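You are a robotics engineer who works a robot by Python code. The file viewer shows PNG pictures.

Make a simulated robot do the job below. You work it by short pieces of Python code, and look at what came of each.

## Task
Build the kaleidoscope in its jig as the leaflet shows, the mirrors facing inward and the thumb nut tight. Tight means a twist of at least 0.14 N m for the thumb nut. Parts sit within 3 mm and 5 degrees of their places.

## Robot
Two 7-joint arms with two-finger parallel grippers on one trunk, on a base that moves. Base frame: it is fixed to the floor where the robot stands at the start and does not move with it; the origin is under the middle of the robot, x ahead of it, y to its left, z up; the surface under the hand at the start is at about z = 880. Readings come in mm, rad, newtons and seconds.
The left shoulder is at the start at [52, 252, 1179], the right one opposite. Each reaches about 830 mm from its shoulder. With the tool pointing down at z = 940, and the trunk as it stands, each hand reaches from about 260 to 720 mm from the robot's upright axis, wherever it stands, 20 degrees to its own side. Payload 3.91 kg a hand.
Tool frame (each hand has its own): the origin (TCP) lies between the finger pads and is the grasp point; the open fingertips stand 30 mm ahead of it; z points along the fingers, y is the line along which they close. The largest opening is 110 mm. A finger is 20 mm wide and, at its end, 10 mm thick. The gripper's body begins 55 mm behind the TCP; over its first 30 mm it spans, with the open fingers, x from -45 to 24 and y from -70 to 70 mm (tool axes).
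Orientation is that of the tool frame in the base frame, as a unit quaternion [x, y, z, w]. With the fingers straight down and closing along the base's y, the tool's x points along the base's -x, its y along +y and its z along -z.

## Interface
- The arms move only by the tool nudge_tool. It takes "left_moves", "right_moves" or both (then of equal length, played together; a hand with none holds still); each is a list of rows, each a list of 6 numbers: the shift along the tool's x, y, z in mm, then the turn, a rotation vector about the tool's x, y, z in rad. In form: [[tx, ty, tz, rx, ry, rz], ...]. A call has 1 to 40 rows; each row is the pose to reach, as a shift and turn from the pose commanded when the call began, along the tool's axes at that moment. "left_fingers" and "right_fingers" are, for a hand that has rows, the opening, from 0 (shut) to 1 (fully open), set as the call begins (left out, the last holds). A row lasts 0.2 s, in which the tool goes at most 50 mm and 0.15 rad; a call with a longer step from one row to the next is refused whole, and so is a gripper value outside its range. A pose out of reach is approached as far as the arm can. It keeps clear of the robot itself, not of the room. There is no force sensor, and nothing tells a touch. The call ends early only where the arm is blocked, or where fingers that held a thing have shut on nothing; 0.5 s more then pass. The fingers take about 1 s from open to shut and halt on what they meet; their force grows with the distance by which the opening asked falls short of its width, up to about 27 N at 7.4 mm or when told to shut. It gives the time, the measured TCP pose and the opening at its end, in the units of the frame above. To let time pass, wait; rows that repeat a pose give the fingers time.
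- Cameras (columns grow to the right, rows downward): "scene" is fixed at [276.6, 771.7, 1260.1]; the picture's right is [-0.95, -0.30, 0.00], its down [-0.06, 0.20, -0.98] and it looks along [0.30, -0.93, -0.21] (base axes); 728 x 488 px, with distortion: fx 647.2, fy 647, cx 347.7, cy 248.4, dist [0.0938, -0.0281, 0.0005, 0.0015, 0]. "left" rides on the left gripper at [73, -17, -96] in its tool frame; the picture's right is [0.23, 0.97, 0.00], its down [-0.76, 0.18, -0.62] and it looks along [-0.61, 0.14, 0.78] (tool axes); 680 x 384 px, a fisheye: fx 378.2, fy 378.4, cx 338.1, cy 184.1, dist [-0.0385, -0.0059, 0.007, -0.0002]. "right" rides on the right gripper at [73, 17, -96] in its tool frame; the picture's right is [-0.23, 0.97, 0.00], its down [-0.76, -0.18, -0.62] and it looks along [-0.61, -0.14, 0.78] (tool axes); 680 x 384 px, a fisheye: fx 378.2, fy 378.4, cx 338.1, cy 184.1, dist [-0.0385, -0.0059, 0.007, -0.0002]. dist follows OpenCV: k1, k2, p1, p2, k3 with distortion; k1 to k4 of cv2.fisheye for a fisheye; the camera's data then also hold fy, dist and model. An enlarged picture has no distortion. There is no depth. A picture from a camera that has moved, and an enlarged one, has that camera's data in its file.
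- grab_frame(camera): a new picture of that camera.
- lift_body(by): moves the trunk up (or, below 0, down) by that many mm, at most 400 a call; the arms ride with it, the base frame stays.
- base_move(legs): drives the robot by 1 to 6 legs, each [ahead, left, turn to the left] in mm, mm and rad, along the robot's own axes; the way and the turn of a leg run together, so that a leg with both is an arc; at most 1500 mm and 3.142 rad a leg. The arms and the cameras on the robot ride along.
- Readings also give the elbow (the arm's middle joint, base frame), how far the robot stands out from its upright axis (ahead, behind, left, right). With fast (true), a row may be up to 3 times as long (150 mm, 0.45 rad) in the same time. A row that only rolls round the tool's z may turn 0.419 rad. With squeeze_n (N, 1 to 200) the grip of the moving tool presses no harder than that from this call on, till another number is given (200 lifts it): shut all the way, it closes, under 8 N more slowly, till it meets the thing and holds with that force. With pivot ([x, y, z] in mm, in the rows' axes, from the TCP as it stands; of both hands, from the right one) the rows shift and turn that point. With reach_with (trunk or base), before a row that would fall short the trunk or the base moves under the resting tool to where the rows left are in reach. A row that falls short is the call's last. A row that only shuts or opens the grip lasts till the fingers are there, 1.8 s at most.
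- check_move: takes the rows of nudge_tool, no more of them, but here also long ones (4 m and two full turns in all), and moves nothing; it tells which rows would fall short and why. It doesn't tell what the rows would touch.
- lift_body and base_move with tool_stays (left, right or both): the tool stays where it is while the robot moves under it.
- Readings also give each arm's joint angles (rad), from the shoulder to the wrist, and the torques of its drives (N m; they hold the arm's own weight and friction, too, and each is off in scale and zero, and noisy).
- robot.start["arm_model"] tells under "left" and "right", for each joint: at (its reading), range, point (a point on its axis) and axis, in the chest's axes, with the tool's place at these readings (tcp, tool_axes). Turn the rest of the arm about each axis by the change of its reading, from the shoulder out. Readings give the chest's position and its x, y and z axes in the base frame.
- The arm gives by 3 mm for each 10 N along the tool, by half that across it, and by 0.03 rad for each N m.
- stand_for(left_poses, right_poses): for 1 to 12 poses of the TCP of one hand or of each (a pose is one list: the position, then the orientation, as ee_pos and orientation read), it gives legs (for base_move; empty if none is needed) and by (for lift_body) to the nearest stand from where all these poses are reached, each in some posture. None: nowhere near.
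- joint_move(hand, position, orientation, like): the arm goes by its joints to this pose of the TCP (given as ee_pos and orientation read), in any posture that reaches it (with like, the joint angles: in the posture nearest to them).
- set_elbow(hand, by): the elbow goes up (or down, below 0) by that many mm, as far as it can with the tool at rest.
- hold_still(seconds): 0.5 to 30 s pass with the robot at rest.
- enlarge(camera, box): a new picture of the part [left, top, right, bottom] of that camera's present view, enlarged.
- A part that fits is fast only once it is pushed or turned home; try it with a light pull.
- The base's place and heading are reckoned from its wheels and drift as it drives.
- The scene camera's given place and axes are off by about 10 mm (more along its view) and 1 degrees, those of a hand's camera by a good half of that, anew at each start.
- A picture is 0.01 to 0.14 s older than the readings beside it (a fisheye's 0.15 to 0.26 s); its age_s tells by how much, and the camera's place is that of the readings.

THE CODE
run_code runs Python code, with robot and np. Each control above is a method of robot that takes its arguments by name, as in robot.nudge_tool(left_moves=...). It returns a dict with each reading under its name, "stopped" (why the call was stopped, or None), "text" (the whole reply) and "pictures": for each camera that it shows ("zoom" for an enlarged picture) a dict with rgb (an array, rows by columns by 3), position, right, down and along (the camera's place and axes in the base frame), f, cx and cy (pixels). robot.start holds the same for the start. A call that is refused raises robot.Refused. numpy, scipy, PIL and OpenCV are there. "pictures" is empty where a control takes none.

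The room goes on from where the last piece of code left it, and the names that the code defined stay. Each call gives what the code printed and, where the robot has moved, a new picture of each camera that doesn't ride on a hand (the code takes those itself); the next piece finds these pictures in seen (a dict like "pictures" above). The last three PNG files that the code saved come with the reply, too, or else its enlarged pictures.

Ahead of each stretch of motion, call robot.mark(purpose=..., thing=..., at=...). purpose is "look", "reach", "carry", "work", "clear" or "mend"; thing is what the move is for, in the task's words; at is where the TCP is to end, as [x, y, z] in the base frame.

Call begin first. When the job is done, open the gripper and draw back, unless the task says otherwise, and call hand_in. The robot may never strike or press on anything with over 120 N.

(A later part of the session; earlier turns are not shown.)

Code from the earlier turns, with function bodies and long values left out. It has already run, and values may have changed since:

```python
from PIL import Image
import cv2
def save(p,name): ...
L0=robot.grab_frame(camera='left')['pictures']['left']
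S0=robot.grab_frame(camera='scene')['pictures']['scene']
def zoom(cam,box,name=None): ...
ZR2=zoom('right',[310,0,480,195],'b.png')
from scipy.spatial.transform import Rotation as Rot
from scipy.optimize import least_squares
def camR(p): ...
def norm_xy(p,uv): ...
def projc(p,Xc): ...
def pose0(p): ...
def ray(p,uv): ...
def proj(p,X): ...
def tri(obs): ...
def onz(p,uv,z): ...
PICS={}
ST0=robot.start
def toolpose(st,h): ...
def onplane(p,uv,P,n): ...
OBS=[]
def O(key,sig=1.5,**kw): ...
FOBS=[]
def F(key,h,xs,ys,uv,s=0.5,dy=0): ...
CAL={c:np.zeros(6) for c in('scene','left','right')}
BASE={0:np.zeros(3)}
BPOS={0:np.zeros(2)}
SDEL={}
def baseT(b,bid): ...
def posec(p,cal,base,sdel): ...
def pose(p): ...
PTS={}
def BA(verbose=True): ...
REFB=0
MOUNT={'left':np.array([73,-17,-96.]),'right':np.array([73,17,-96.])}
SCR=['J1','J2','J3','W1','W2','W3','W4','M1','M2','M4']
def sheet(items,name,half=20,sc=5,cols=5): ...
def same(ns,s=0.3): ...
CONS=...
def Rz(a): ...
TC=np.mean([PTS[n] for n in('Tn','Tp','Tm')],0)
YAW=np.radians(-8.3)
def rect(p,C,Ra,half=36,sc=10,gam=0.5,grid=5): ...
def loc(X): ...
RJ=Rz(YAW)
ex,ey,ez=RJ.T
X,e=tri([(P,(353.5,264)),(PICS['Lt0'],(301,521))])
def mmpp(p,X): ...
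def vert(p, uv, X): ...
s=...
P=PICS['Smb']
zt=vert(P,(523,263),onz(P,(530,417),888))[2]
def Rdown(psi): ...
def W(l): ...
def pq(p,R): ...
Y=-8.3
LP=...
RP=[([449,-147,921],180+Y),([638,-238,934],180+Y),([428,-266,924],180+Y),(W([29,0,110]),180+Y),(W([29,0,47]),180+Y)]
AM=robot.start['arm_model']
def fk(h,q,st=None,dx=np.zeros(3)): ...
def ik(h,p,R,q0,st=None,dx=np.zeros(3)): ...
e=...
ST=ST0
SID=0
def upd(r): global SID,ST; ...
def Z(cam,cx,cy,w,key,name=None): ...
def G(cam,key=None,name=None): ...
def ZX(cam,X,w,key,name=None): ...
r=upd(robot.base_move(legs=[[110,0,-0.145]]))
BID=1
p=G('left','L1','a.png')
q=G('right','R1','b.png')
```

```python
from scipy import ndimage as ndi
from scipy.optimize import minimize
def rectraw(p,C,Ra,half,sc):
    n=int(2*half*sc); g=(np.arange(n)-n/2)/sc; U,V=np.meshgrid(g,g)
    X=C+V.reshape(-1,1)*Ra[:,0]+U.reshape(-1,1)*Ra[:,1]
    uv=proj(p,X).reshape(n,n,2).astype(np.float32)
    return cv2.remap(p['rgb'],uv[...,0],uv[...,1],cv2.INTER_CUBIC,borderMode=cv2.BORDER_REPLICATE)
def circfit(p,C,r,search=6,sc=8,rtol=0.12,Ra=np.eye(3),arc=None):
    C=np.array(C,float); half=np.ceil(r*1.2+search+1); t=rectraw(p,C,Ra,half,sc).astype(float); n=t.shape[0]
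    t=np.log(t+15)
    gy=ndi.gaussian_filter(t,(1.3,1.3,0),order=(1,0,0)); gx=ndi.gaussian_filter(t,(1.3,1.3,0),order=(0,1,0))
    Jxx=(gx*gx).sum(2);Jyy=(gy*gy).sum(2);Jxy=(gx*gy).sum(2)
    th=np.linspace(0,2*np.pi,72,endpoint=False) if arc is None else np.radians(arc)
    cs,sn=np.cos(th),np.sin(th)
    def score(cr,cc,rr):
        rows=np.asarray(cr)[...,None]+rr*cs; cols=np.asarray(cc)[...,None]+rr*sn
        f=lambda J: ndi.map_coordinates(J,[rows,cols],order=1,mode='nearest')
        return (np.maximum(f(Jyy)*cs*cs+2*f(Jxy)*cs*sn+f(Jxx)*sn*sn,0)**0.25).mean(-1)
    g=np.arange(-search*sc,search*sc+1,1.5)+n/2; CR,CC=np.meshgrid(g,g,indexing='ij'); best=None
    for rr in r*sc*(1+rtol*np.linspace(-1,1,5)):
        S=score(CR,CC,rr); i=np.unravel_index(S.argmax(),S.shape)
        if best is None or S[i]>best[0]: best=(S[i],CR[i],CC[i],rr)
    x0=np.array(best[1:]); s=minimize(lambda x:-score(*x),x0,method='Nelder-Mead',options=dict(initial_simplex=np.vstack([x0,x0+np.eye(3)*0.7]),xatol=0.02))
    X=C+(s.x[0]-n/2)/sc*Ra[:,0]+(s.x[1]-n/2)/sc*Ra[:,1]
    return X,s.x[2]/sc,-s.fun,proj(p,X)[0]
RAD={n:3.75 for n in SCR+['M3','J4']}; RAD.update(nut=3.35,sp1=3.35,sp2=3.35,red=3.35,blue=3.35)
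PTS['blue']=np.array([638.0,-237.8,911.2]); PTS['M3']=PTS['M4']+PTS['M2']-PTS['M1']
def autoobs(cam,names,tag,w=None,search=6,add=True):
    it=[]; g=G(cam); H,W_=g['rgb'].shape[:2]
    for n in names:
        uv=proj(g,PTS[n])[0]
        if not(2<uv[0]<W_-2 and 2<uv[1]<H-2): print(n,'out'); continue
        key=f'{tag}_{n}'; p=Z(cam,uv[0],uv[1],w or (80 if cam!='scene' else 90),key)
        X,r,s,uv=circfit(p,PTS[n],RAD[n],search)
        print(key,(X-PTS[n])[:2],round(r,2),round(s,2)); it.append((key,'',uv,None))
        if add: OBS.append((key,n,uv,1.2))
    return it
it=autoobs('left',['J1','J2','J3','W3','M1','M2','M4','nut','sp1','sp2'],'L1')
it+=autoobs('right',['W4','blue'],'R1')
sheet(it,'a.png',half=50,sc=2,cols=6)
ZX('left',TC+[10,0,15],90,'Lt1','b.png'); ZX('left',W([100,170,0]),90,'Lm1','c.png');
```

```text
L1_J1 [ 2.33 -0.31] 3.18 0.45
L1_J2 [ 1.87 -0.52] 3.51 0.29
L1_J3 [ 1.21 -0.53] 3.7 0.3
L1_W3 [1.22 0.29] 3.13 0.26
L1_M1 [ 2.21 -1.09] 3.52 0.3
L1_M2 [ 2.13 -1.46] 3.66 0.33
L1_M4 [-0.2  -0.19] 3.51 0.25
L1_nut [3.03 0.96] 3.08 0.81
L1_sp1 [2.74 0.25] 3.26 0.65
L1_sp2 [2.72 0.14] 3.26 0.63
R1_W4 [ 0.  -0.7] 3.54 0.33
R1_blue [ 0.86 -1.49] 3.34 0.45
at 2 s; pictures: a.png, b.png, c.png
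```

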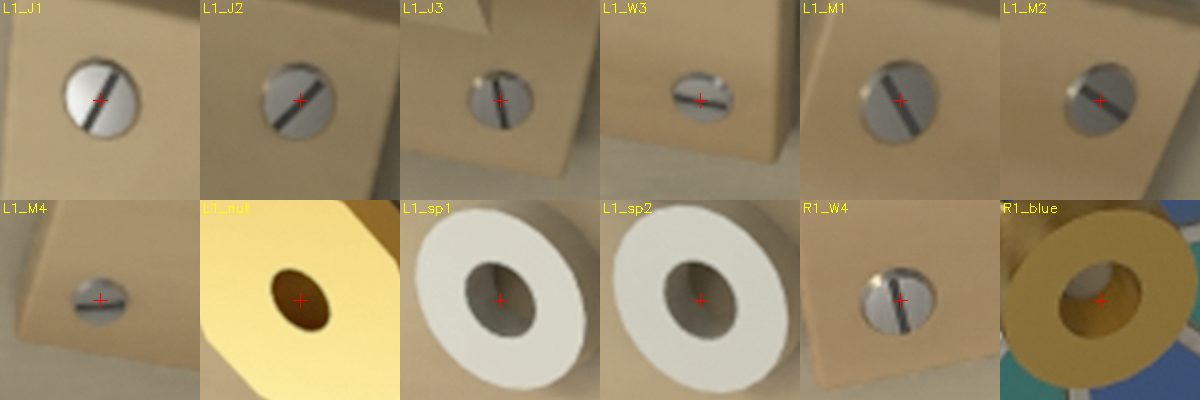

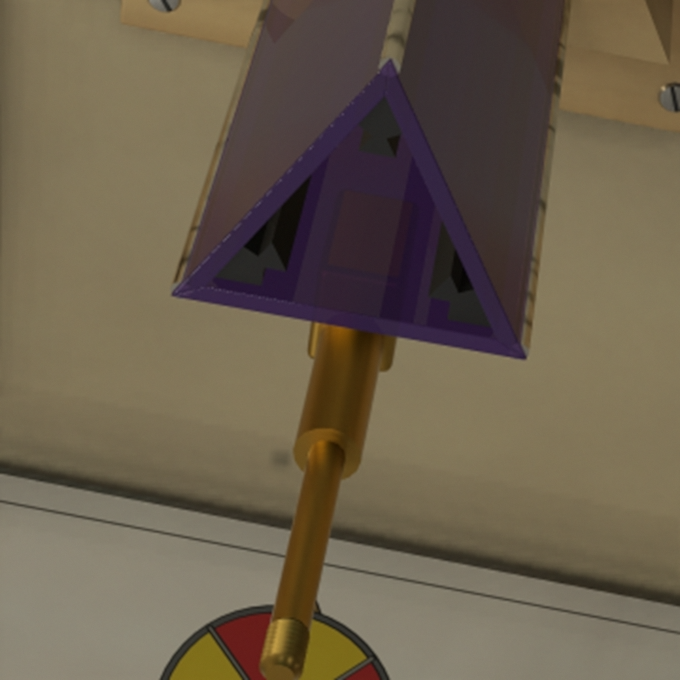

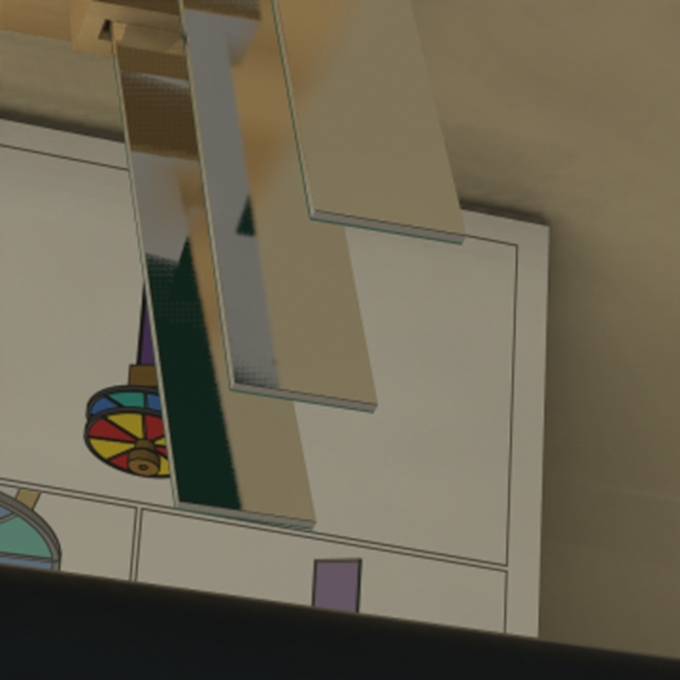

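```python
O('Lt1',sig=2,Tn=(390,58),Tp=(527,360),Tm=(171,295),Ps=(327,455),Pt=(282,663))
O('Spost',Ps=(353.5,264),Pt=(350.5,32))
O('Lm1',a1=(312,211),b1=(463,234),a2=(233,383),b2=(376,404),a3=(178,502),b3=(315,522))
O('Smt',b1=(529,220),a1=(643,176),b2=(276,184),a2=(397,144),b3=(91,158),a3=(215,119))
O('Rmt',a2=(413,556),b2=(578,545),a1=(599,358))
O('ZR2',blue=(324,565))
RM={'left':np.array([[0.2294,-0.7608,-0.6071],[0.9733,0.1798,0.1425],[0.0008,-0.6235,0.7818]]),'right':np.array([[-0.2294,-0.7608,-0.6071],[0.9733,-0.1798,-0.1425],[-0.0008,-0.6235,0.7818]])}
for h in RM: u,s,vt=np.linalg.svd(RM[h]); RM[h]=u@vt
def toolest(p):   # mean of the two noisy readings of the tool pose
    if 'tp' not in p:
        h=p['cam']; t1,R1=toolpose(p['st'],h); R2=camR(p)@RM[h].T; R=Rot.from_matrix([R1,R2]).mean().as_matrix()
        p['tp']=((t1+np.array(p['position'])-R@MOUNT[h])/2,R)
    return p['tp']
def pose0(p):
    if p['cam']=='scene': return np.array(p['position'],float),camR(p)
    t,R=toolest(p); return t+R@MOUNT[p['cam']],R@RM[p['cam']]
def BA(verbose=True,show=True):
    names=sorted({n for _,n,_,_ in OBS})
    for n in names:
        if n not in PTS:
            ob=[(PICS[k],uv) for k,m,uv,_ in OBS if m==n]
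            PTS[n]=tri(ob)[0] if len({tuple(p['position']) for p,_ in ob})>1 else onz(*ob[0],890)
    cams=list(CAL); bids=[b for b in BASE if b!=REFB]
    sks=sorted({(PICS[k]['sid'],PICS[k]['cam']) for k,_,_,_ in OBS if PICS[k]['cam']!='scene'})
    x0=np.concatenate([CAL[c] for c in cams]+[BASE[b] for b in bids]+[SDEL.get(s,np.zeros(6)) for s in sks]+[PTS[n] for n in names])
    def unpack(x):
        i=0;cal={};base={REFB:np.zeros(3)};sd={};P={}
        for c in cams: cal[c]=x[i:i+6];i+=6
        for b in bids: base[b]=x[i:i+3];i+=3
        for s in sks: sd[s]=x[i:i+6];i+=6
        for n in names: P[n]=x[i:i+3];i+=3
        return cal,base,sd,P
    nx=np.array([norm_xy(PICS[k],uv)[0] for k,n,uv,s in OBS]); fx=[norm_xy(PICS[k],uv)[0] for k,h,X,uv,s in FOBS]
    wt=np.array([PICS[k]['f']/s for k,n,uv,s in OBS])
    def vk(p): return (p['cam'],p['sid'] if p['cam']!='scene' else 0)
    views={vk(PICS[k]):PICS[k] for k,*_ in OBS}; vl=list(views); vi=np.array([vl.index(vk(PICS[k])) for k,*_ in OBS]); ni=np.array([names.index(o[1]) for o in OBS])
    def res(x):
        cal,base,sd,P=unpack(x); ps=[posec(views[v],cal,base,sd) for v in vl]
        Cs=np.array([a for a,b in ps])[vi]; Rs=np.array([b for a,b in ps])[vi]
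        Xc=np.einsum('ni,nij->nj',x[-3*len(names):].reshape(-1,3)[ni]-Cs,Rs)
        out=[((Xc[:,:2]/Xc[:,2:]-nx)*wt[:,None]).ravel()]
        mt={h:(MOUNT[h]+RM[h]@cal[h][:3],RM[h]@Rot.from_rotvec(cal[h][3:]).as_matrix()) for h in RM}
        for (k,h,X,uv,s),q in zip(FOBS,fx):
            p=PICS[k]; Xh=(X-mt[h][0])@mt[h][1]
            if p['cam']==h: Xc=Xh
            else:
                c,R=ps[vl.index((h,p['sid']))]; Xw=c+R@Xh; c,R=ps[vl.index(vk(p))]; Xc=(Xw-c)@R
            out.append((Xc[:2]/Xc[2]-q)*Xc[2]/s)
        out.append(cal['scene']/[8,8,14,.015,.015,.015])
        for h in('left','right'): out.append(cal[h]/[5,5,8,.008,.008,.008])
        for b in bids: out.append(base[b]/[3,3,.005])
        for s in sks: out.append(sd[s]/[.7,.7,.7,.0016,.0016,.0016])
        for f in CONS: out.append(np.atleast_1d(f(P)))
        return np.concatenate(out)
    sol=least_squares(res,x0,x_scale='jac',loss='soft_l1',f_scale=2,max_nfev=15)
    cal,base,sd,P=unpack(sol.x); CAL.update(cal);BASE.update(base);SDEL.update(sd);PTS.update(P)
    r_=res(sol.x)
    if verbose:
        print('rms',np.sqrt(np.mean(r_**2)))
        for i,o in enumerate(OBS+FOBS):
            if np.abs(r_[2*i:2*i+2]).max()>2: print(' big',o[0],o[1],r_[2*i:2*i+2])
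        for c in cams: print(c,cal[c][:3],np.degrees(cal[c][3:]))
        for b in bids: print('base',b,base[b][:2],np.degrees(base[b][2]))
        for s in sks: print(s,sd[s][:3],np.degrees(sd[s][3:]))
        if show:
            for n in names: print(n,P[n],end='; ')
def frame():
    global TC,YAW,RJ,ex,ey,ez,Y
    TC=np.mean([PTS[n] for n in('Tn','Tp','Tm')],0)
    v=(PTS['J3']-PTS['J2'])+(PTS['M4']-PTS['M1'])+(PTS['W3']-PTS['W2']); YAW=np.arctan2(v[1],v[0]); Y=np.degrees(YAW); RJ=Rz(YAW); ex,ey,ez=RJ.T
    print('\nTC',TC,'yaw',Y)
REFB=1; BA(); frame()
for n in 'Tn Tp Tm Ps Pt a1 b1 a2 b2 a3 b3 Cn Cp Cm J1 J2 J3 M1 M2 M4'.split(): print(n,loc(PTS[n]))
Image.fromarray(np.hstack([rect(PICS[k],TC-[0,0,3],RJ) for k in('Lt1','Rt0')])).save('a.png')
ZX('left',W([100,170,-140]),90,'Lh1')
Image.fromarray(rect(PICS['Lh1'],W([85,170,-140]),RJ,half=45)).save('b.png')
```

```text
rms 0.42663557104088856
 big Lt1 Pt [0.16 2.14]
scene [-2.84  2.65  5.21] [0.62 0.35 0.01]
left [2.2  2.32 9.25] [-0.22 -0.18  0.54]
right [-4.99  1.58 -0.65] [-0.17 -0.03  0.48]
base 0 [ 2.96 -0.27] -0.020355255373819176
(0, 'left') [ 0.3  -0.27 -0.48] [0.01 0.02 0.01]
(0, 'right') [-0.15  0.25 -0.55] [ 0.    0.05 -0.  ]
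(1, 'left') [-0.56 -0.04  0.9 ] [-0.02 -0.02 -0.03]
(1, 'right') [0.36 0.05 0.23] [ 0.01 -0.07  0.  ]
Cm [527.01  95.5  908.83]; Cn [476.65 135.59 908.88]; Cp [536.48 159.46 908.82]; J1 [485.75 -85.98 888.31]; J2 [501.57  24.52 888.39]; J3 [621.7    6.84 888.27]; M1 [462.02  98.48 888.38]; M2 [475.45 188.86 888.37]; M4 [739.12  57.84 888.41]; Ps [ 582.49  -43.61 1072.57]; Pt [ 581.87  -43.25 1121.4 ]; Tm [ 565.76  -68.92 1056.78]; Tn [ 522.44  -35.02 1056.73]; Tp [ 573.83  -14.55 1056.69]; W1 [ 401.59 -285.22  888.34]; W2 [ 424.8  -125.49  888.37]; W3 [ 712.04 -167.15  888.25]; W4 [ 688.1  -326.39  888.33]; a1 [ 639.6   104.78 1064.84]; a2 [ 683.81   98.42 1064.69]; a3 [ 717.92   93.46 1064.68]; b1 [ 643.24  131.73 1064.68]; b2 [ 687.71  125.4  1064.73]; b3 [ 721.63  120.62 1064.88]; blue [ 640.98 -238.33  908.4 ]; jn [497.17 -30.92 932.55]; nut [ 430.91 -266.77  901.21]; red [ 522.27 -220.77  909.62]; sp1 [ 450.31 -179.73  896.12]; sp2 [ 451.77 -147.55  896.08]; 
TC [ 554.01  -39.5  1056.73] yaw -8.310593376044183
Tn [-31.89  -0.13  -0.01]
Tp [16.01 27.55 -0.04]
Tm [ 15.88 -27.42   0.05]
Ps [28.78  0.05 15.84]
Pt [28.11  0.32 64.66]
a1 [ 63.83 155.13   8.11]
b1 [ 63.55 182.33   7.94]
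a2 [108.5  155.23   7.96]
b2 [108.46 182.49   8.  ]
a3 [142.97 155.25   7.95]
b3 [142.72 182.67   8.15]
Cn [-101.85  162.07 -147.85]
Cp [ -46.1   194.33 -147.91]
Cm [ -46.23  129.67 -147.91]
J1 [ -60.82  -55.86 -168.42]
J2 [ -61.14   55.77 -168.34]
J3 [  60.28   55.64 -168.46]
M1 [-110.96  123.23 -168.36]
M2 [-110.74  214.6  -168.36]
M4 [ 169.09  123.07 -168.32]
at 2 s; pictures: a.png, b.png
```

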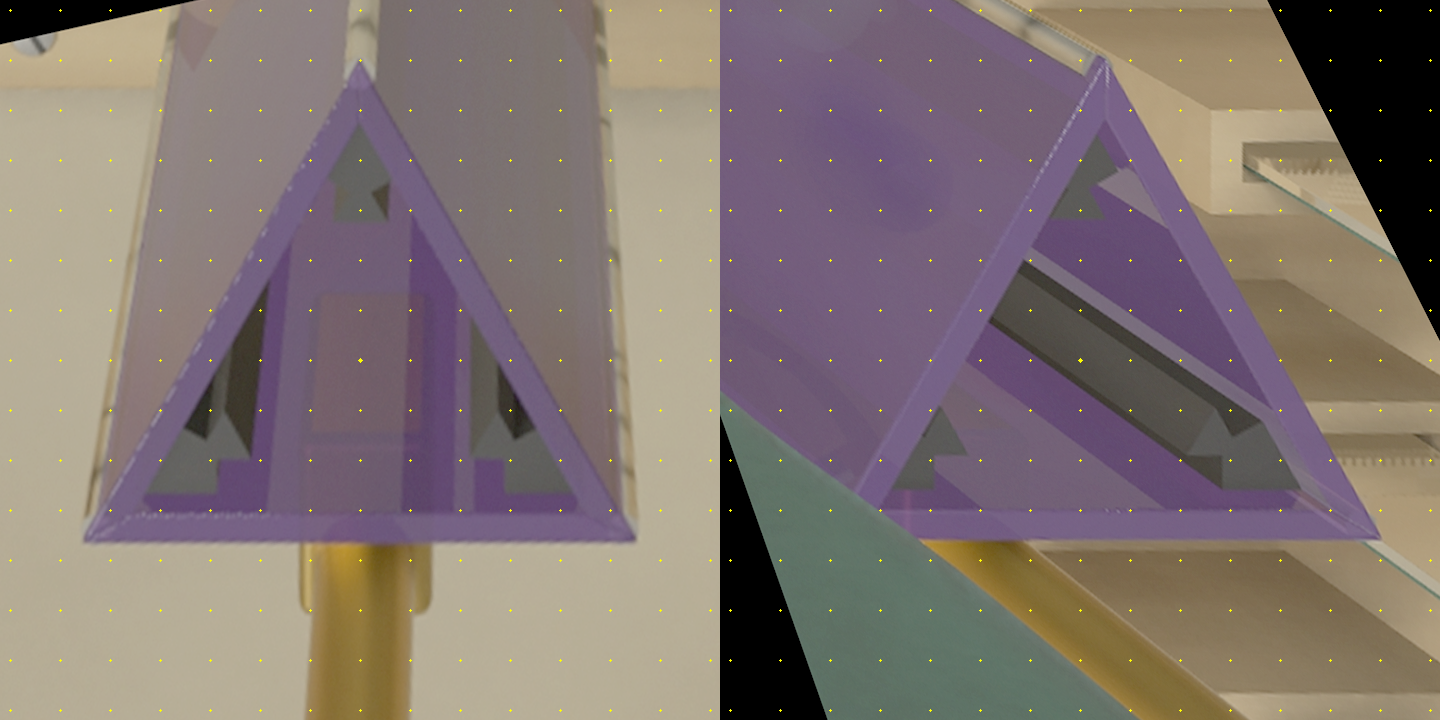

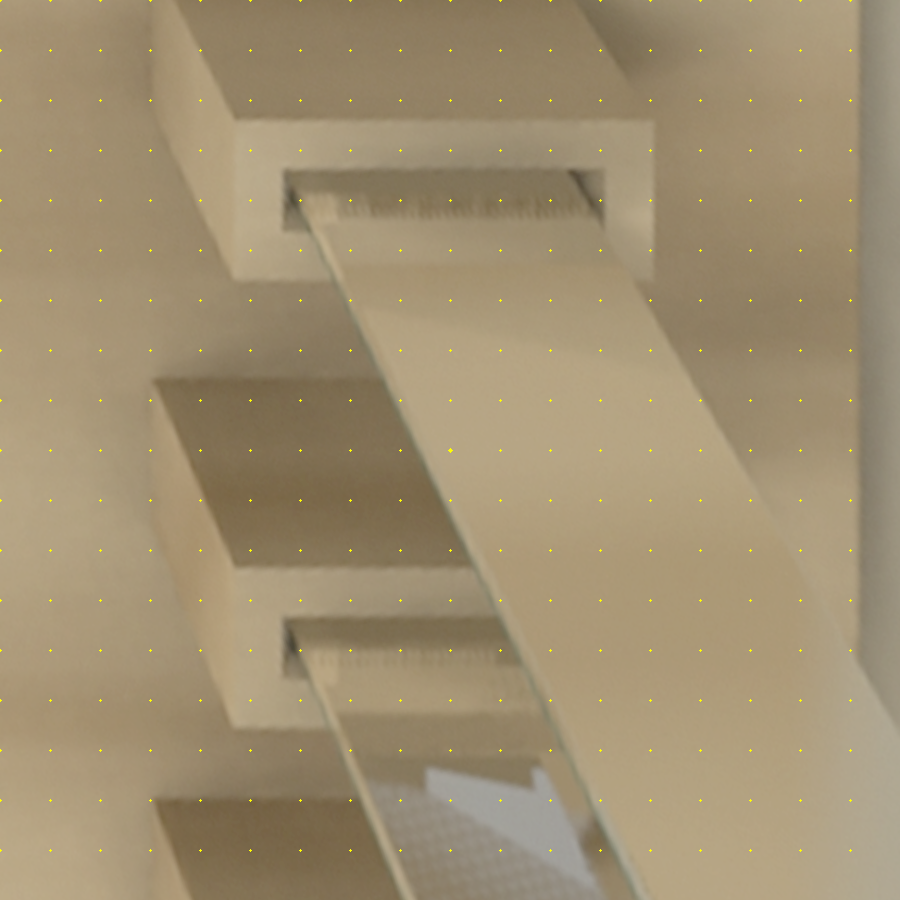

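```python
def mount(h): return MOUNT[h]+RM[h]@CAL[h][:3],RM[h]@Rot.from_rotvec(CAL[h][3:]).as_matrix()
def predict(h,t,R,X):
    m,Rm=mount(h); c=t+R@m; return projc(L0,(np.atleast_2d(X)-c)@(R@Rm))
def rows_for(start,way,vmax=42,wmax=0.135,nmin=1,n=None,ease=True):
    # start: (t,R) ; way: list of (t,R); smooth-speed rows along the polyline
    P=[start]+list(way); seg=[]
    for (t0,R0_),(t1,R1) in zip(P[:-1],P[1:]):
        seg.append(max(np.linalg.norm(t1-t0)/vmax,np.linalg.norm(Rot.from_matrix(R0_.T@R1).as_rotvec())/wmax,1e-6))
    cum=np.r_[0,np.cumsum(seg)]; L=cum[-1]
    N=n or max(nmin,int(np.ceil(L+(0.8 if ease and L>1.5 else 0))))
    w=np.ones(N)
    if ease and N>2: w[0]=w[-1]=0.6
    out=[]
    for s in np.cumsum(w)/w.sum()*L:
        i=min(np.searchsorted(cum,s-1e-9)-1,len(seg)-1); f=(s-cum[i])/seg[i]
        t=P[i][0]+f*(P[i+1][0]-P[i][0]); R=P[i][1]@Rot.from_rotvec(f*Rot.from_matrix(P[i][1].T@P[i+1][1]).as_rotvec()).as_matrix()
        out.append([float(v) for v in np.r_[start[1].T@(t-start[0]),Rot.from_matrix(start[1].T@R).as_rotvec()]])
    return out
CMD={h:(toolest(PICS[k])[0],Rdown(180-8.3)) for h,k in(('left','L1'),('right','R1'))}
print(CMD)
for t,psi in [((450,-235,1190),215),((450,-225,1190),225),((455,-215,1190),230),((450,-235,1210),215)]:
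    t=np.array(t,float); print(t,psi,predict('right',t,Rdown(psi),[PTS['Tn'],PTS['Tp'],PTS['Tm'],W([11,0,25]),PTS['Pt'],PTS['J1'],PTS['J2']]).round().tolist(),ik('right',t,Rdown(psi),np.array(ST['right_joint angles']),ST))
tl=(W([61.5,153.75,55]),Rdown(270+Y)); tr=(np.array([450,-225,1195.]),Rdown(225))
a=rows_for(CMD['left'],[tl]); b=rows_for(CMD['right'],[tr],n=len(a)); print(len(a))
print(robot.check_move(left_moves=a,right_moves=b)['text'])
print(W([11.6,-15,30]), W([11.6+17,-15-100,126]))
```

```text
{'left': (array([ 409.99,    7.67, 1288.4 ]), array([[-0.99,  0.14,  0.  ],
       [ 0.14,  0.99,  0.  ],
       [ 0.  ,  0.  , -1.  ]])), 'right': (array([ 490.9 , -330.56, 1211.09]), array([[-0.99,  0.14,  0.  ],
       [ 0.14,  0.99,  0.  ],
       [ 0.  ,  0.  , -1.  ]]))}
[ 450. -235. 1190.] 215 [[518.0, 208.0], [502.0, 249.0], [465.0, 232.0], [495.0, 257.0], [493.0, 303.0], [449.0, 77.0], [512.0, 121.0]] (array([ 2.29,  0.74, -1.28,  2.06,  2.04, -1.89,  0.67]), np.float64(0.00023491422814672923))
[ 450. -225. 1190.] 225 [[479.0, 226.0], [457.0, 264.0], [422.0, 242.0], [449.0, 271.0], [443.0, 316.0], [427.0, 88.0], [482.0, 141.0]] (array([ 2.29,  0.71, -1.28,  2.05,  2.04, -1.88,  0.52]), np.float64(0.00023383094968539998))
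[ 455. -215. 1190.] 230 [[459.0, 227.0], [434.0, 265.0], [400.0, 240.0], [426.0, 271.0], [417.0, 316.0], [415.0, 86.0], [467.0, 144.0]] (array([ 2.29,  0.68, -1.29,  2.03,  2.03, -1.88,  0.44]), np.float64(0.0002202757069931787))
[ 450. -235. 1210.] 215 [[511.0, 194.0], [496.0, 235.0], [460.0, 217.0], [489.0, 242.0], [488.0, 285.0], [445.0, 71.0], [506.0, 114.0]] (array([ 2.32,  0.73, -1.27,  2.01,  2.07, -1.92,  0.66]), np.float64(0.00020051226409954236))
13
every row is in reach
[ 563.32  -56.02 1086.73] [ 565.69 -157.43 1182.73]
at 2 s; pictures: scene
```

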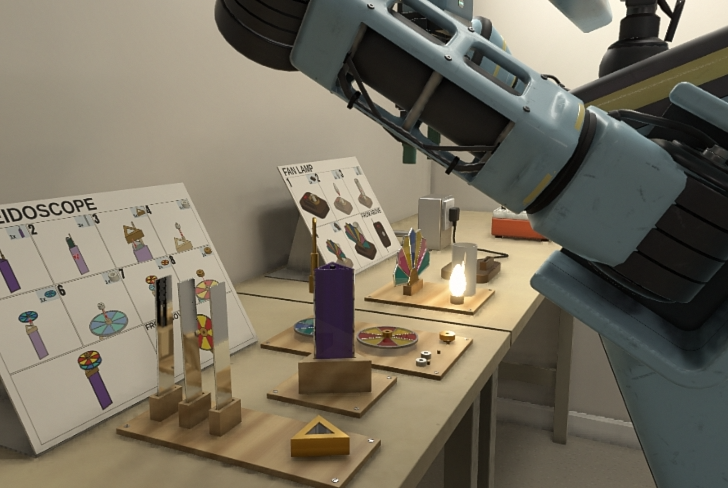

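```python
LOG=[]
def go(left=None,right=None,lf=None,rf=None,sq=None,check=False,quiet=False,**kw):
    ways={h:w for h,w in(('left',left),('right',right)) if w is not None}
    n=kw.pop('n',None) or max(len(rows_for(CMD[h],w,**kw)) for h,w in ways.items())
    args={h+'_moves':rows_for(CMD[h],w,n=n,**kw) for h,w in ways.items()}
    if check: print(n,robot.check_move(**args)['text']); return
    if lf is not None: args['left_fingers']=lf/110
    if rf is not None: args['right_fingers']=rf/110
    if sq is not None: args['squeeze_n']=sq
    r=upd(robot.nudge_tool(**args))
    for h,w in ways.items():
        CMD[h]=(np.array(w[-1][0],float),w[-1][1]); t,R=toolpose(r,h); tf,Rf,_,_=fk(h,r[h+'_joint angles'],r)
        LOG.append((SID,h,CMD[h],r))
        if not quiet: print(SID,h,'t',r['time'],'loc',loc(t),'read-cmd',(t-CMD[h][0])@RJ,np.degrees(Rot.from_matrix(R@CMD[h][1].T).as_rotvec())@RJ,'gap',r[h+'_finger_gap'],'\n   q',r[h+'_joint angles'],'tau',r[h+'_joint torques'],'chest',r['chest position'])
    return r
def Ry(a): return Rot.from_rotvec([0,np.radians(a),0]).as_matrix()
tr=(np.array([455,-225,1195.]),Rdown(225)@Ry(-16))
print(tr[1][:,2],predict('right',*tr,[PTS['Tn'],PTS['Tp'],PTS['Tm'],W([11,0,25]),PTS['Pt'],PTS['J1'],PTS['J2']]).round().tolist())
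robot.mark(purpose='reach',thing='first mirror',at=W([60,153.75,29.5]).round().tolist())
r=go(left=[tl],right=[tr],lf=24); print(r['text'],list(r['pictures']))
G('left','L2','a.png'); G('right','R2','b.png'); ZX('scene',W([61,160,22]),100,'S2','c.png');
```

```text
[ 0.19  0.19 -0.96] [[467.0, 151.0], [445.0, 186.0], [412.0, 166.0], [439.0, 195.0], [433.0, 240.0], [413.0, 8.0], [469.0, 59.0]]
2 left t 4.6 loc [ 60.37 153.94  56.57] read-cmd [-1.13  0.19  1.57] [-0.07 -0.09 -0.04] gap 23.8 
   q [2.37, 0.646, -1.785, 1.672, -1.239, 1.58, -0.579] tau [17.99, -0.94, 7.75, -2.68, 0.02, -0.16, 0.02] chest [141.8, -13.7, 1189.9]
2 right t 4.6 loc [ -72.13 -197.4   138.77] read-cmd [-0.98  0.46  0.5 ] [-0.37  0.12 -0.02] gap 109.8 
   q [2.307, 0.866, -1.286, 2.168, 1.963, -1.634, 0.464] tau [8.55, -2.46, 3.89, -2.09, -0.28, 0.32, -0.04] chest [141.8, -13.7, 1189.9]
time: 4.6
left_ee_pos: [636.0, 104.1, 1113.3]
left_orientation: [-0.654, 0.757, -0.001, 0.0]
left_finger_gap: 23.8
left_joint angles: [2.37, 0.646, -1.785, 1.672, -1.239, 1.58, -0.579]
left_joint torques: [17.99, -0.94, 7.75, -2.68, 0.02, -0.16, 0.02]
left_elbow: [483.5, 371.0, 1289.7]
right_ee_pos: [454.1, -224.4, 1195.5]
right_orientation: [-0.379, 0.915, 0.051, 0.126]
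right_finger_gap: 109.8
right_joint angles: [2.307, 0.866, -1.286, 2.168, 1.963, -1.634, 0.464]
right_joint torques: [8.55, -2.46, 3.89, -2.09, -0.28, 0.32, -0.04]
right_elbow: [310.8, -526.9, 1270.3]
left joints allow a turn about the tool's z of: [2.443, -3.84]
right joints allow a turn about the tool's z of: [2.618, -3.491]
trunk travel left (down, up): [-438.0, 76.0]
robot x, y, heading: [114.9, -10.6, -0.144]
stands out: [561.0, 280.0, 502.0, 558.0]
chest position: [141.8, -13.7, 1189.9]
chest axes: [[0.9176, -0.1333, -0.3745], [0.1438, 0.9896, 0.0001], [0.3706, -0.0539, 0.9272]] []
at 5 s; pictures: scene, a.png, b.png, c.png
```

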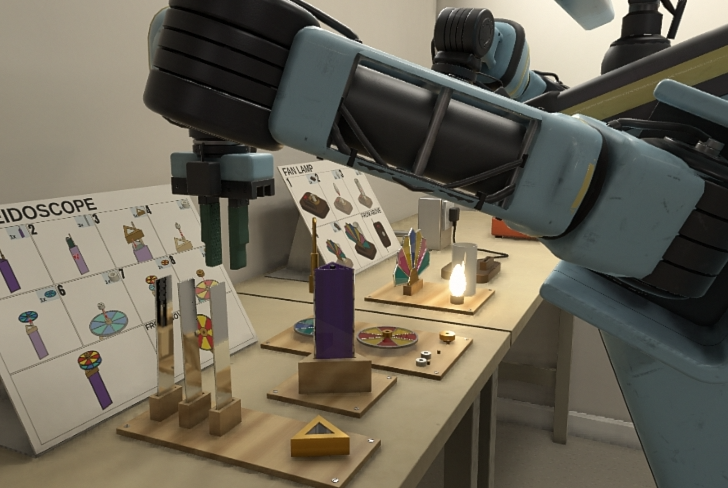

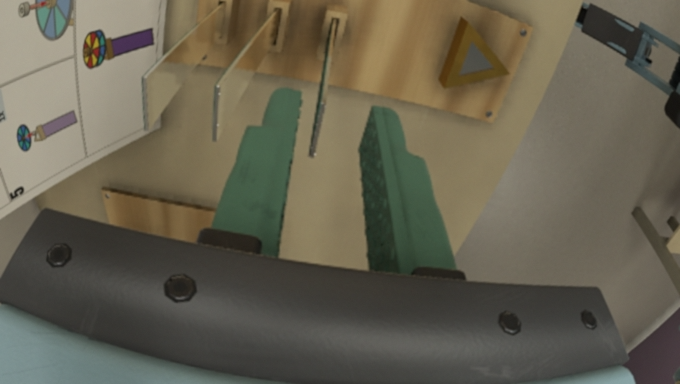

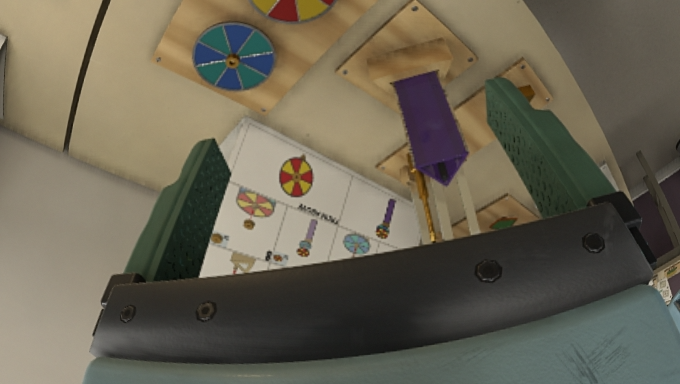

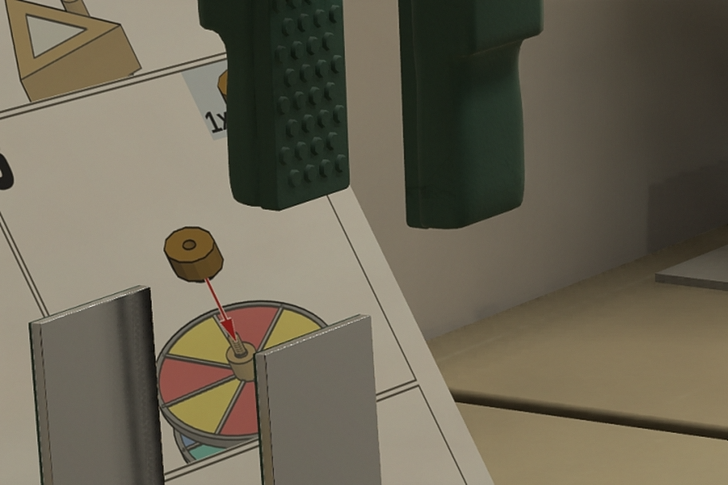

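```python
it=autoobs('left',['M1','M2'],'L2')+autoobs('right',['J1','J2','W3','W4','blue'],'R2')
ZX('left',W([60,154,25]),130,'Lf2','a.png'); ZX('left',W([120,169,8]),113,'Lm2','b.png'); ZX('right',W([10,0,25]),113,'Rt2','c.png')
for k,ns in [('Lf2',['a1','b1']),('Lm2',['a2','b2','a3','b3']),('Rt2',['Tn','Tp','Tm','Ps','Pt'])]: print(k,{n:proj(PICS[k],PTS[n])[0].round().tolist() for n in ns})
def toolw(p):
    c,R=pose(p); m,Rm=mount(p['cam']); Rt=R@Rm.T; return c-Rt@m,Rt
t,R=toolw(PICS['L2'])
for k in('Lf2','S2'): print(k,{(a,b):proj(PICS[k],t+R@[10*a,11.9*b,30])[0].round().tolist() for a in(1,-1) for b in(1,-1)})
```

```text
L2_M1 [1.84 0.29] 3.66 0.32
L2_M2 [ 1.2  -0.18] 3.7 0.3
R2_J1 [-1.46  0.89] 3.68 0.42
R2_J2 [-1.08  1.45] 3.12 0.39
R2_W3 [-1.08  1.21] 3.72 0.3
R2_W4 [-0.28  0.89] 3.74 0.34
R2_blue [-0.39  1.51] 3.4 0.46
Lf2 {'a1': [290.0, 255.0], 'b1': [233.0, 529.0]}
Lm2 {'a2': [514.0, 254.0], 'b2': [511.0, 527.0], 'a3': [79.0, 166.0], 'b3': [124.0, 459.0]}
Rt2 {'Tn': [488.0, 91.0], 'Tp': [351.0, 286.0], 'Tm': [160.0, 179.0], 'Ps': [221.0, 341.0], 'Pt': [285.0, 586.0]}
Lf2 {(1, 1): [523.0, 267.0], (1, -1): [189.0, 197.0], (-1, 1): [452.0, 499.0], (-1, -1): [145.0, 441.0]}
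S2 {(1, 1): [483.0, 205.0], (1, -1): [363.0, 190.0], (-1, 1): [410.0, 231.0], (-1, -1): [288.0, 216.0]}
at 5 s; pictures: a.png, b.png, c.png
```

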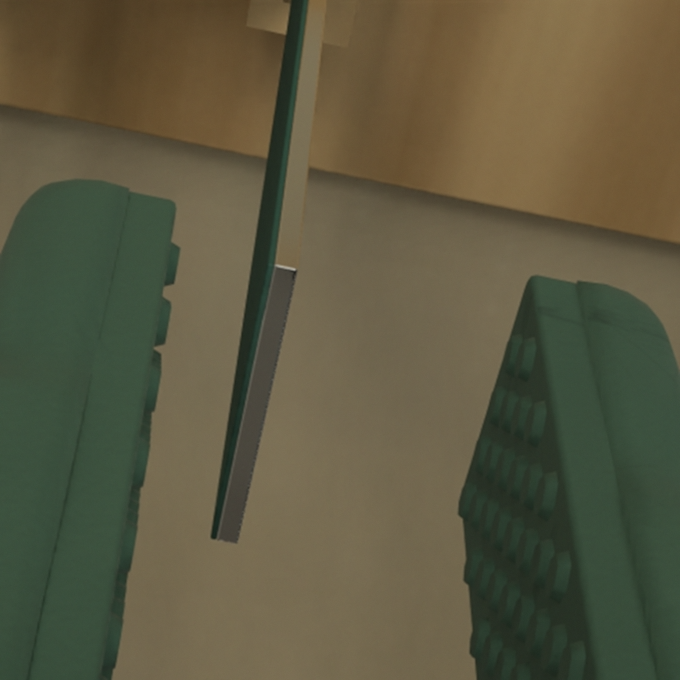

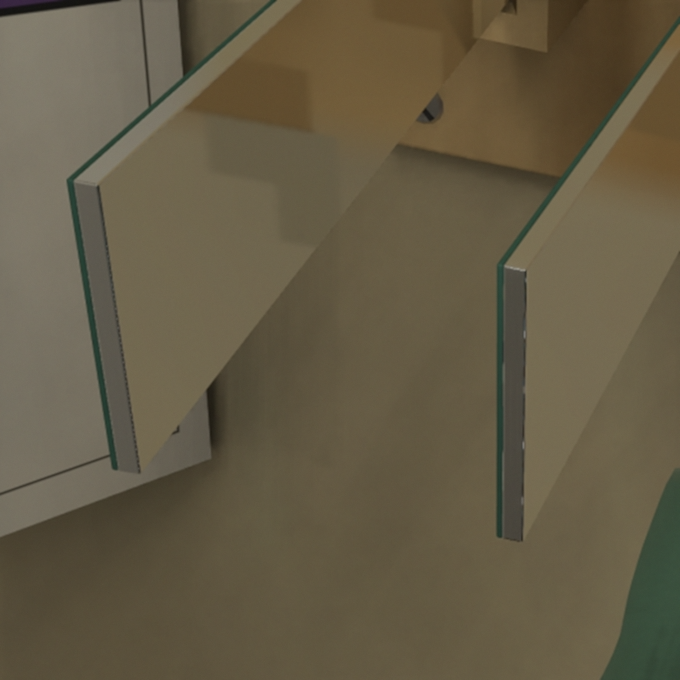

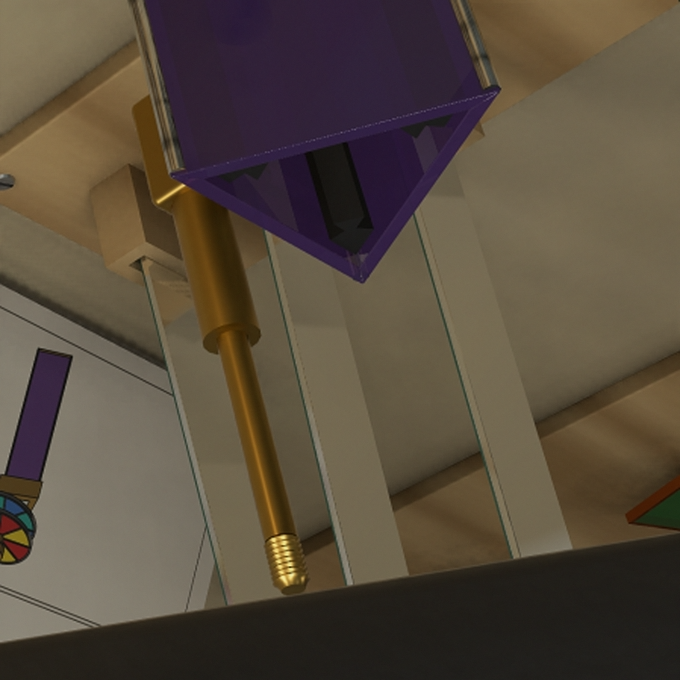

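```python
O('Lf2',a1=(296.5,269),b1=(237.5,543)); O('Lm2',a2=(526,269),b2=(523,541),a3=(99,184),b3=(140,473))
O('Rt2',sig=2,Tn=(501,89),Tp=(362,283),Tm=(169,176),Ps=(231.5,336))
FOBS=[]
d=0.8
F('Rf0p','right',1,1,(120,222),dy=d);F('Rf0p','right',-1,1,(116,418),dy=d);F('Rf0m','right',1,-1,(449,148),dy=d);F('Rf0m','right',-1,-1,(550,342),dy=d)
F('Lf0p','left',1,1,(213,150),dy=d);F('Lf0p','left',-1,1,(107,346),dy=d);F('Lf0m','left',1,-1,(540,217),dy=d);F('Lf0m','left',-1,-1,(551,426),dy=d)
F('Sfr0','right',1,-1,(421,422),1.0,dy=d)
F('Lf2','left',1,1,(531,274),0.3,d);F('Lf2','left',1,-1,(178,200),0.3,d);F('Lf2','left',-1,1,(462,496),0.5,d)
F('S2','left',1,-1,(351,187),0.4,d);F('S2','left',-1,-1,(280,212),0.4,d);F('S2','left',-1,1,(408,228),0.4,d)
CONS.append(lambda P:np.array([P['red'][2]-P['blue'][2]])/0.2)
BA(show=False); frame()
for n in 'Tn Tp Tm Ps Pt a1 b1 a2 b2 a3 b3 Cn Cp Cm M1 M2'.split(): print(n,loc(PTS[n]))
def report(p):
    h=p['cam']; t,R=toolw(p); print(h,'seen',loc(t),'seen-cmd',(t-CMD[h][0])@RJ,np.degrees(Rot.from_matrix(R@CMD[h][1].T).as_rotvec())@RJ)
report(PICS['L2']); report(PICS['R2'])
```

```text
rms 0.4961786052469529
 big S2 left [2.31 0.42]
scene [-1.03  1.9   1.97] [0.56 0.29 0.13]
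left [2.27 2.02 7.62] [-0.36 -0.12  0.62]
right [-4.95  1.69 -2.24] [-0.23 -0.08  0.48]
base 0 [ 1.79 -0.63] 0.03400497857707191
(0, 'left') [ 0.29 -0.12 -0.72] [-0.    0.04  0.02]
(0, 'right') [-0.19  0.09 -0.61] [ 0.    0.03 -0.  ]
(1, 'left') [-1.4   0.26  0.64] [-0.08  0.01  0.03]
(1, 'right') [0.16 0.05 0.49] [-0.   -0.06 -0.01]
(2, 'left') [0.19 0.02 0.53] [ 0.05  0.08 -0.07]
(2, 'right') [ 0.59 -0.3  -0.33] [-0.03  0.02 -0.02]

TC [ 553.08  -38.94 1056.92] yaw -8.286469130654421
Tn [-32.06  -0.07   0.04]
Tp [16.03 27.66 -0.01]
Tm [ 16.03 -27.58  -0.03]
Ps [28.85 -0.03 15.68]
Pt [28.13  0.21 64.75]
a1 [ 64.01 155.6    8.39]
b1 [ 63.8  183.18   8.39]
a2 [108.82 155.61   8.3 ]
b2 [108.73 183.11   8.41]
a3 [143.22 155.63   8.27]
b3 [143.11 183.15   8.56]
Cn [-101.92  162.7  -148.33]
Cp [ -45.97  195.03 -148.35]
Cm [ -46.11  130.21 -148.37]
M1 [-110.86  123.78 -169.3 ]
M2 [-110.82  215.44 -169.05]
left seen [ 62.03 153.52  56.12] seen-cmd [-0.53  0.21  1.31] [-0.05  0.1  -0.16]
right seen [ -69.66 -198.14  137.56] seen-cmd [ 0.58  0.12 -0.52] [-0.38  0.1   0.06]
at 5 s; pictures: none, as the robot has not moved
```

```python
def err(p):
    h=p['cam']; t,R=toolw(p); return t-CMD[h][0]
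E=err(PICS['L2']); RB=Rdown(270+Y)
go(left=[(W([60.3,154.4,30.0])-E,RB)],nmin=3)
go(left=[CMD['left']],lf=0)
G('left','L4'); ZX('left',W([60,154,5]),130,'Lf4','a.png'); ZX('scene',W([61,160,5]),100,'S4','b.png'); ZX('scene',W([61,169,-140]),100,'S4b','c.png');
```

```text
3 left t 5.6 loc [ 60.64 154.8   29.48] read-cmd [-0.19  0.61  0.78] [-0.09  0.07 -0.23] gap 23.8 
   q [2.33, 0.66, -1.799, 1.707, -1.279, 1.538, -0.564] tau [18.1, -0.66, 7.9, -2.8, -0.07, -0.1, -0.01] chest [142.0, -13.6, 1189.6]
4 left t 6.1 loc [ 60.62 154.9   29.38] read-cmd [-0.21  0.71  0.68] [0.   0.   0.01] gap 1.8 
   q [2.33, 0.66, -1.799, 1.707, -1.279, 1.538, -0.564] tau [18.5, -1.47, 8.07, -3.28, 0.03, -0.03, 0.03] chest [142.0, -13.6, 1189.6]
at 6 s; pictures: scene, a.png, b.png, c.png
```

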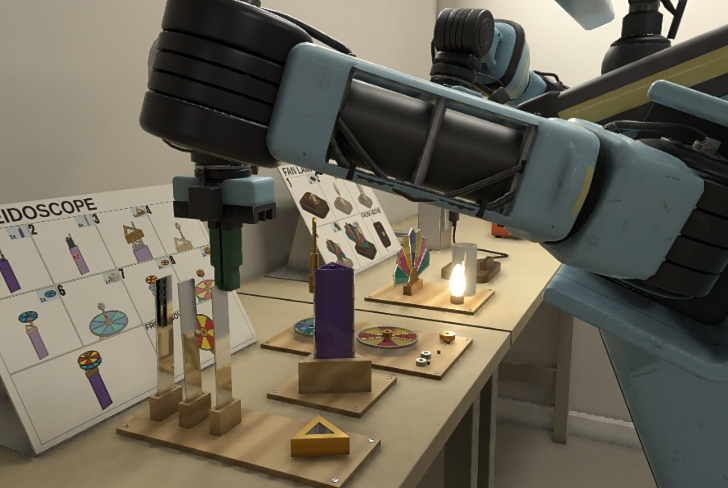

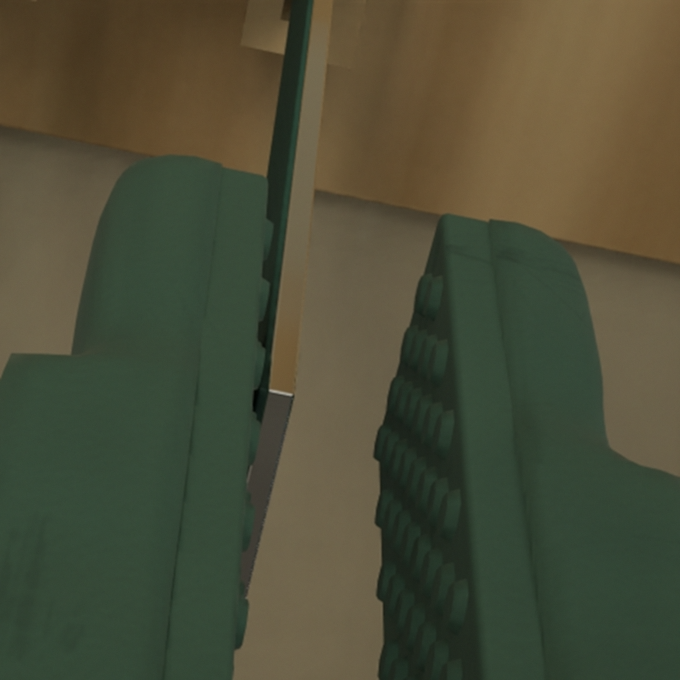

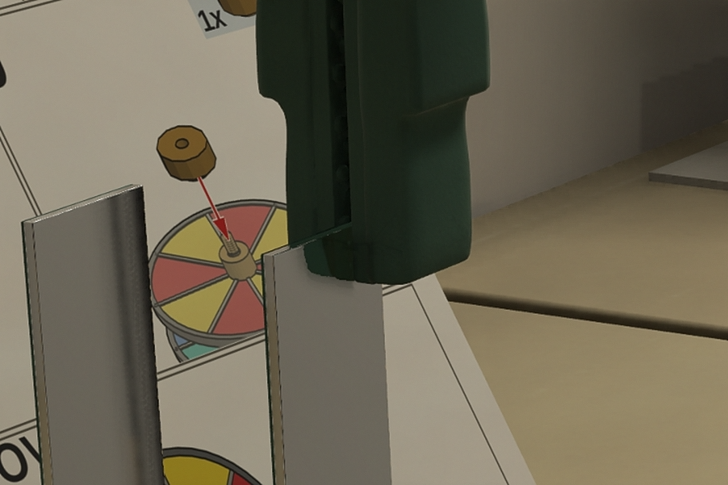

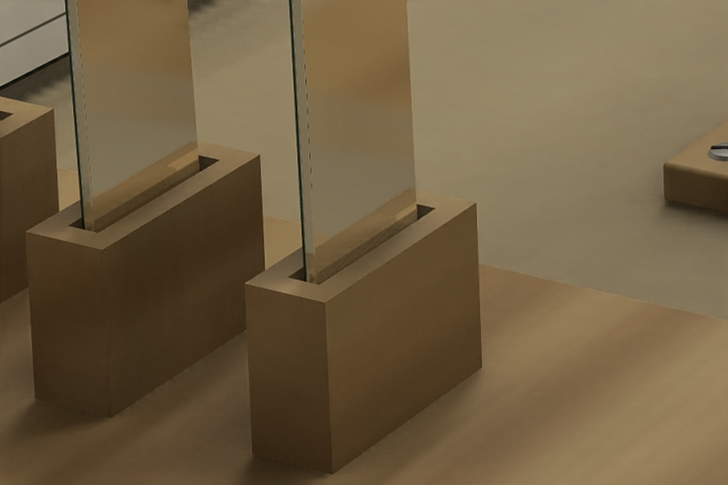

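```python
import time
robot.mark(purpose='carry',thing='first mirror',at=W([11.6,-15,32]).round().tolist())
way=[(W(l)-E,RB) for l in [(60.3,154.4,85),(48,130,160),(16,62,211),(11.6,30,210),(11.6,-15,205)]]
go(left=way,vmax=30)
time.sleep(1.0)
G('left','L5'); G('right','R5')
ZX('left',W([8,0,5]),90,'Lt5','a.png'); ZX('scene',W([5,0,5]),70,'S5','b.png'); ZX('right',W([5,0,8]),80,'Rt5','c.png');
```

```text
STOPPED: stopped in row 4 (left hand): the held thing left the tool; the commanded pose is now the measured one
5 left t 7.3 loc [ 54.39 142.87 122.08] read-cmd [ 42.26 158.08 -81.62] [-0.07 -0.09 -0.15] gap 0.0 
   q [2.477, 0.599, -1.73, 1.6, -1.145, 1.695, -0.579] tau [17.41, -1.7, 7.56, -3.88, -0.09, -0.15, -0.01] chest [144.4, -13.3, 1185.6]
at 8 s; pictures: scene, a.png, b.png, c.png
```

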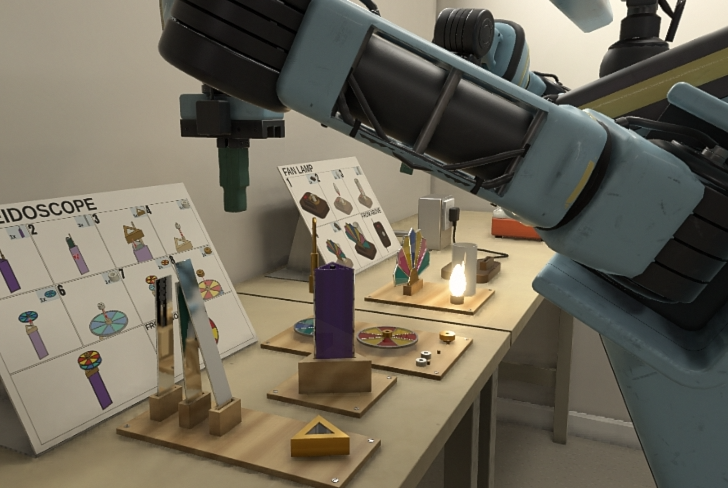

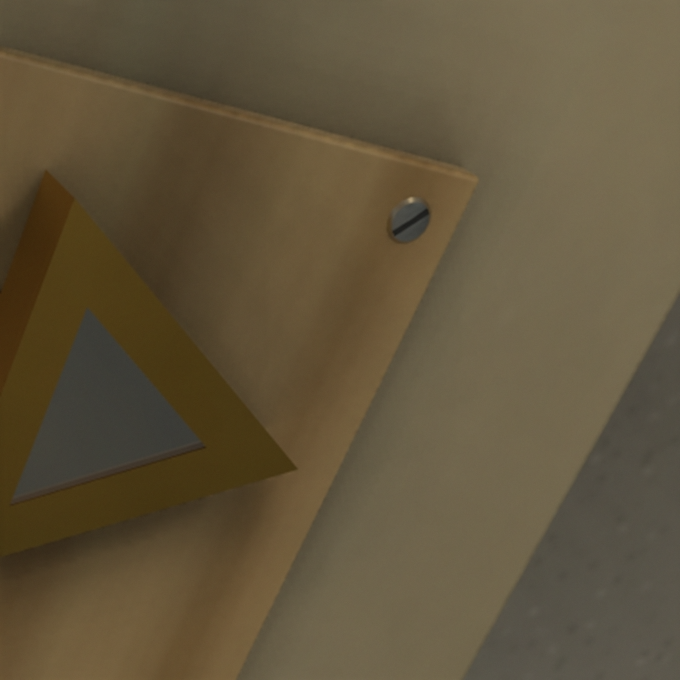

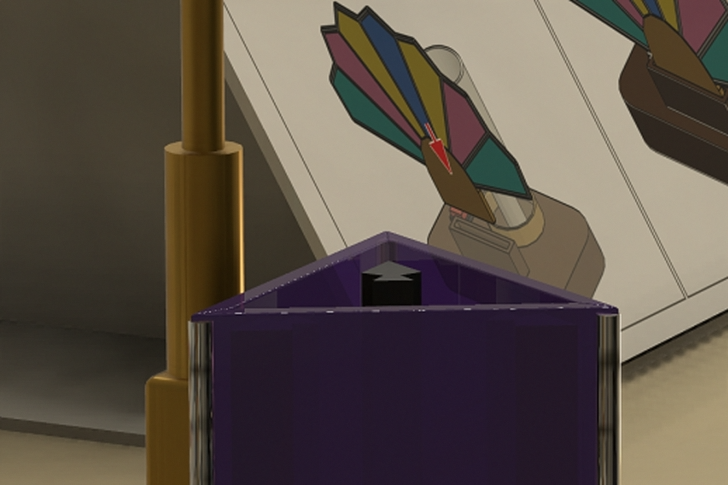

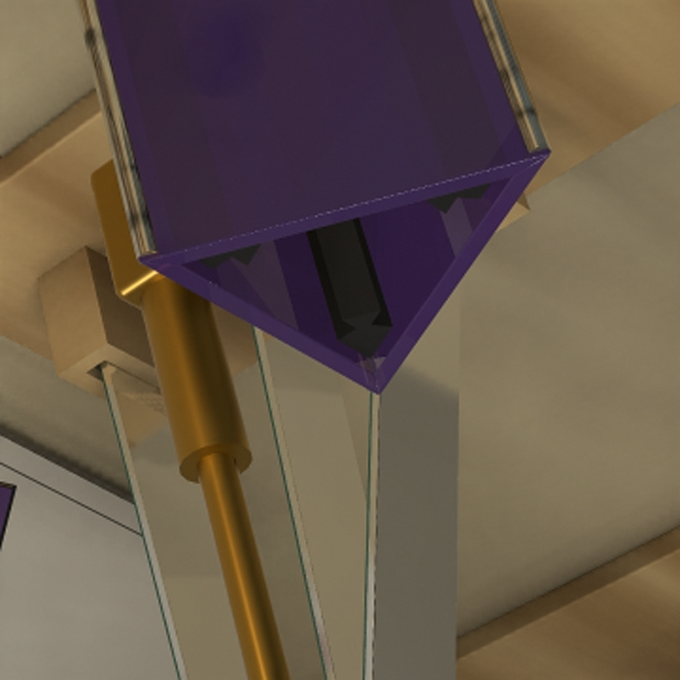

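```python
print(ST['text'])
G('left','L5','c.png')
ZX('scene',W([90,169,10]),100,'S5t','a.png'); ZX('scene',W([65,169,-140]),70,'S5b','b.png');
```

```text
time: 7.3
left_ee_pos: [627.5, 94.6, 1179.0]
left_orientation: [-0.653, 0.757, -0.001, 0.0]
left_finger_gap: 0.0
left_joint angles: [2.477, 0.599, -1.73, 1.6, -1.145, 1.695, -0.579]
left_joint torques: [17.41, -1.7, 7.56, -3.88, -0.09, -0.15, -0.01]
left_elbow: [477.1, 355.4, 1317.8]
right_ee_pos: [454.2, -224.4, 1195.7]
right_orientation: [-0.378, 0.916, 0.051, 0.124]
right_finger_gap: 109.8
right_joint angles: [2.318, 0.864, -1.281, 2.164, 1.97, -1.641, 0.468]
right_joint torques: [7.96, -3.2, 3.89, -2.6, -0.25, 0.3, -0.1]
right_elbow: [309.0, -531.6, 1269.7]
left joints allow a turn about the tool's z of: [2.443, -3.84]
trunk travel left (down, up): [-438.0, 76.0]
robot x, y, heading: [114.9, -10.6, -0.144]
stands out: [553.0, 280.0, 487.0, 557.0]
chest position: [144.4, -13.3, 1185.6]
chest axes: [[0.9152, -0.133, -0.3805], [0.1438, 0.9896, -0.0001], [0.3766, -0.0546, 0.9248]]
stopped in row 4 (left hand): the held thing left the tool; the commanded pose is now the measured one
at 8 s; pictures: c.png, a.png, b.png
```

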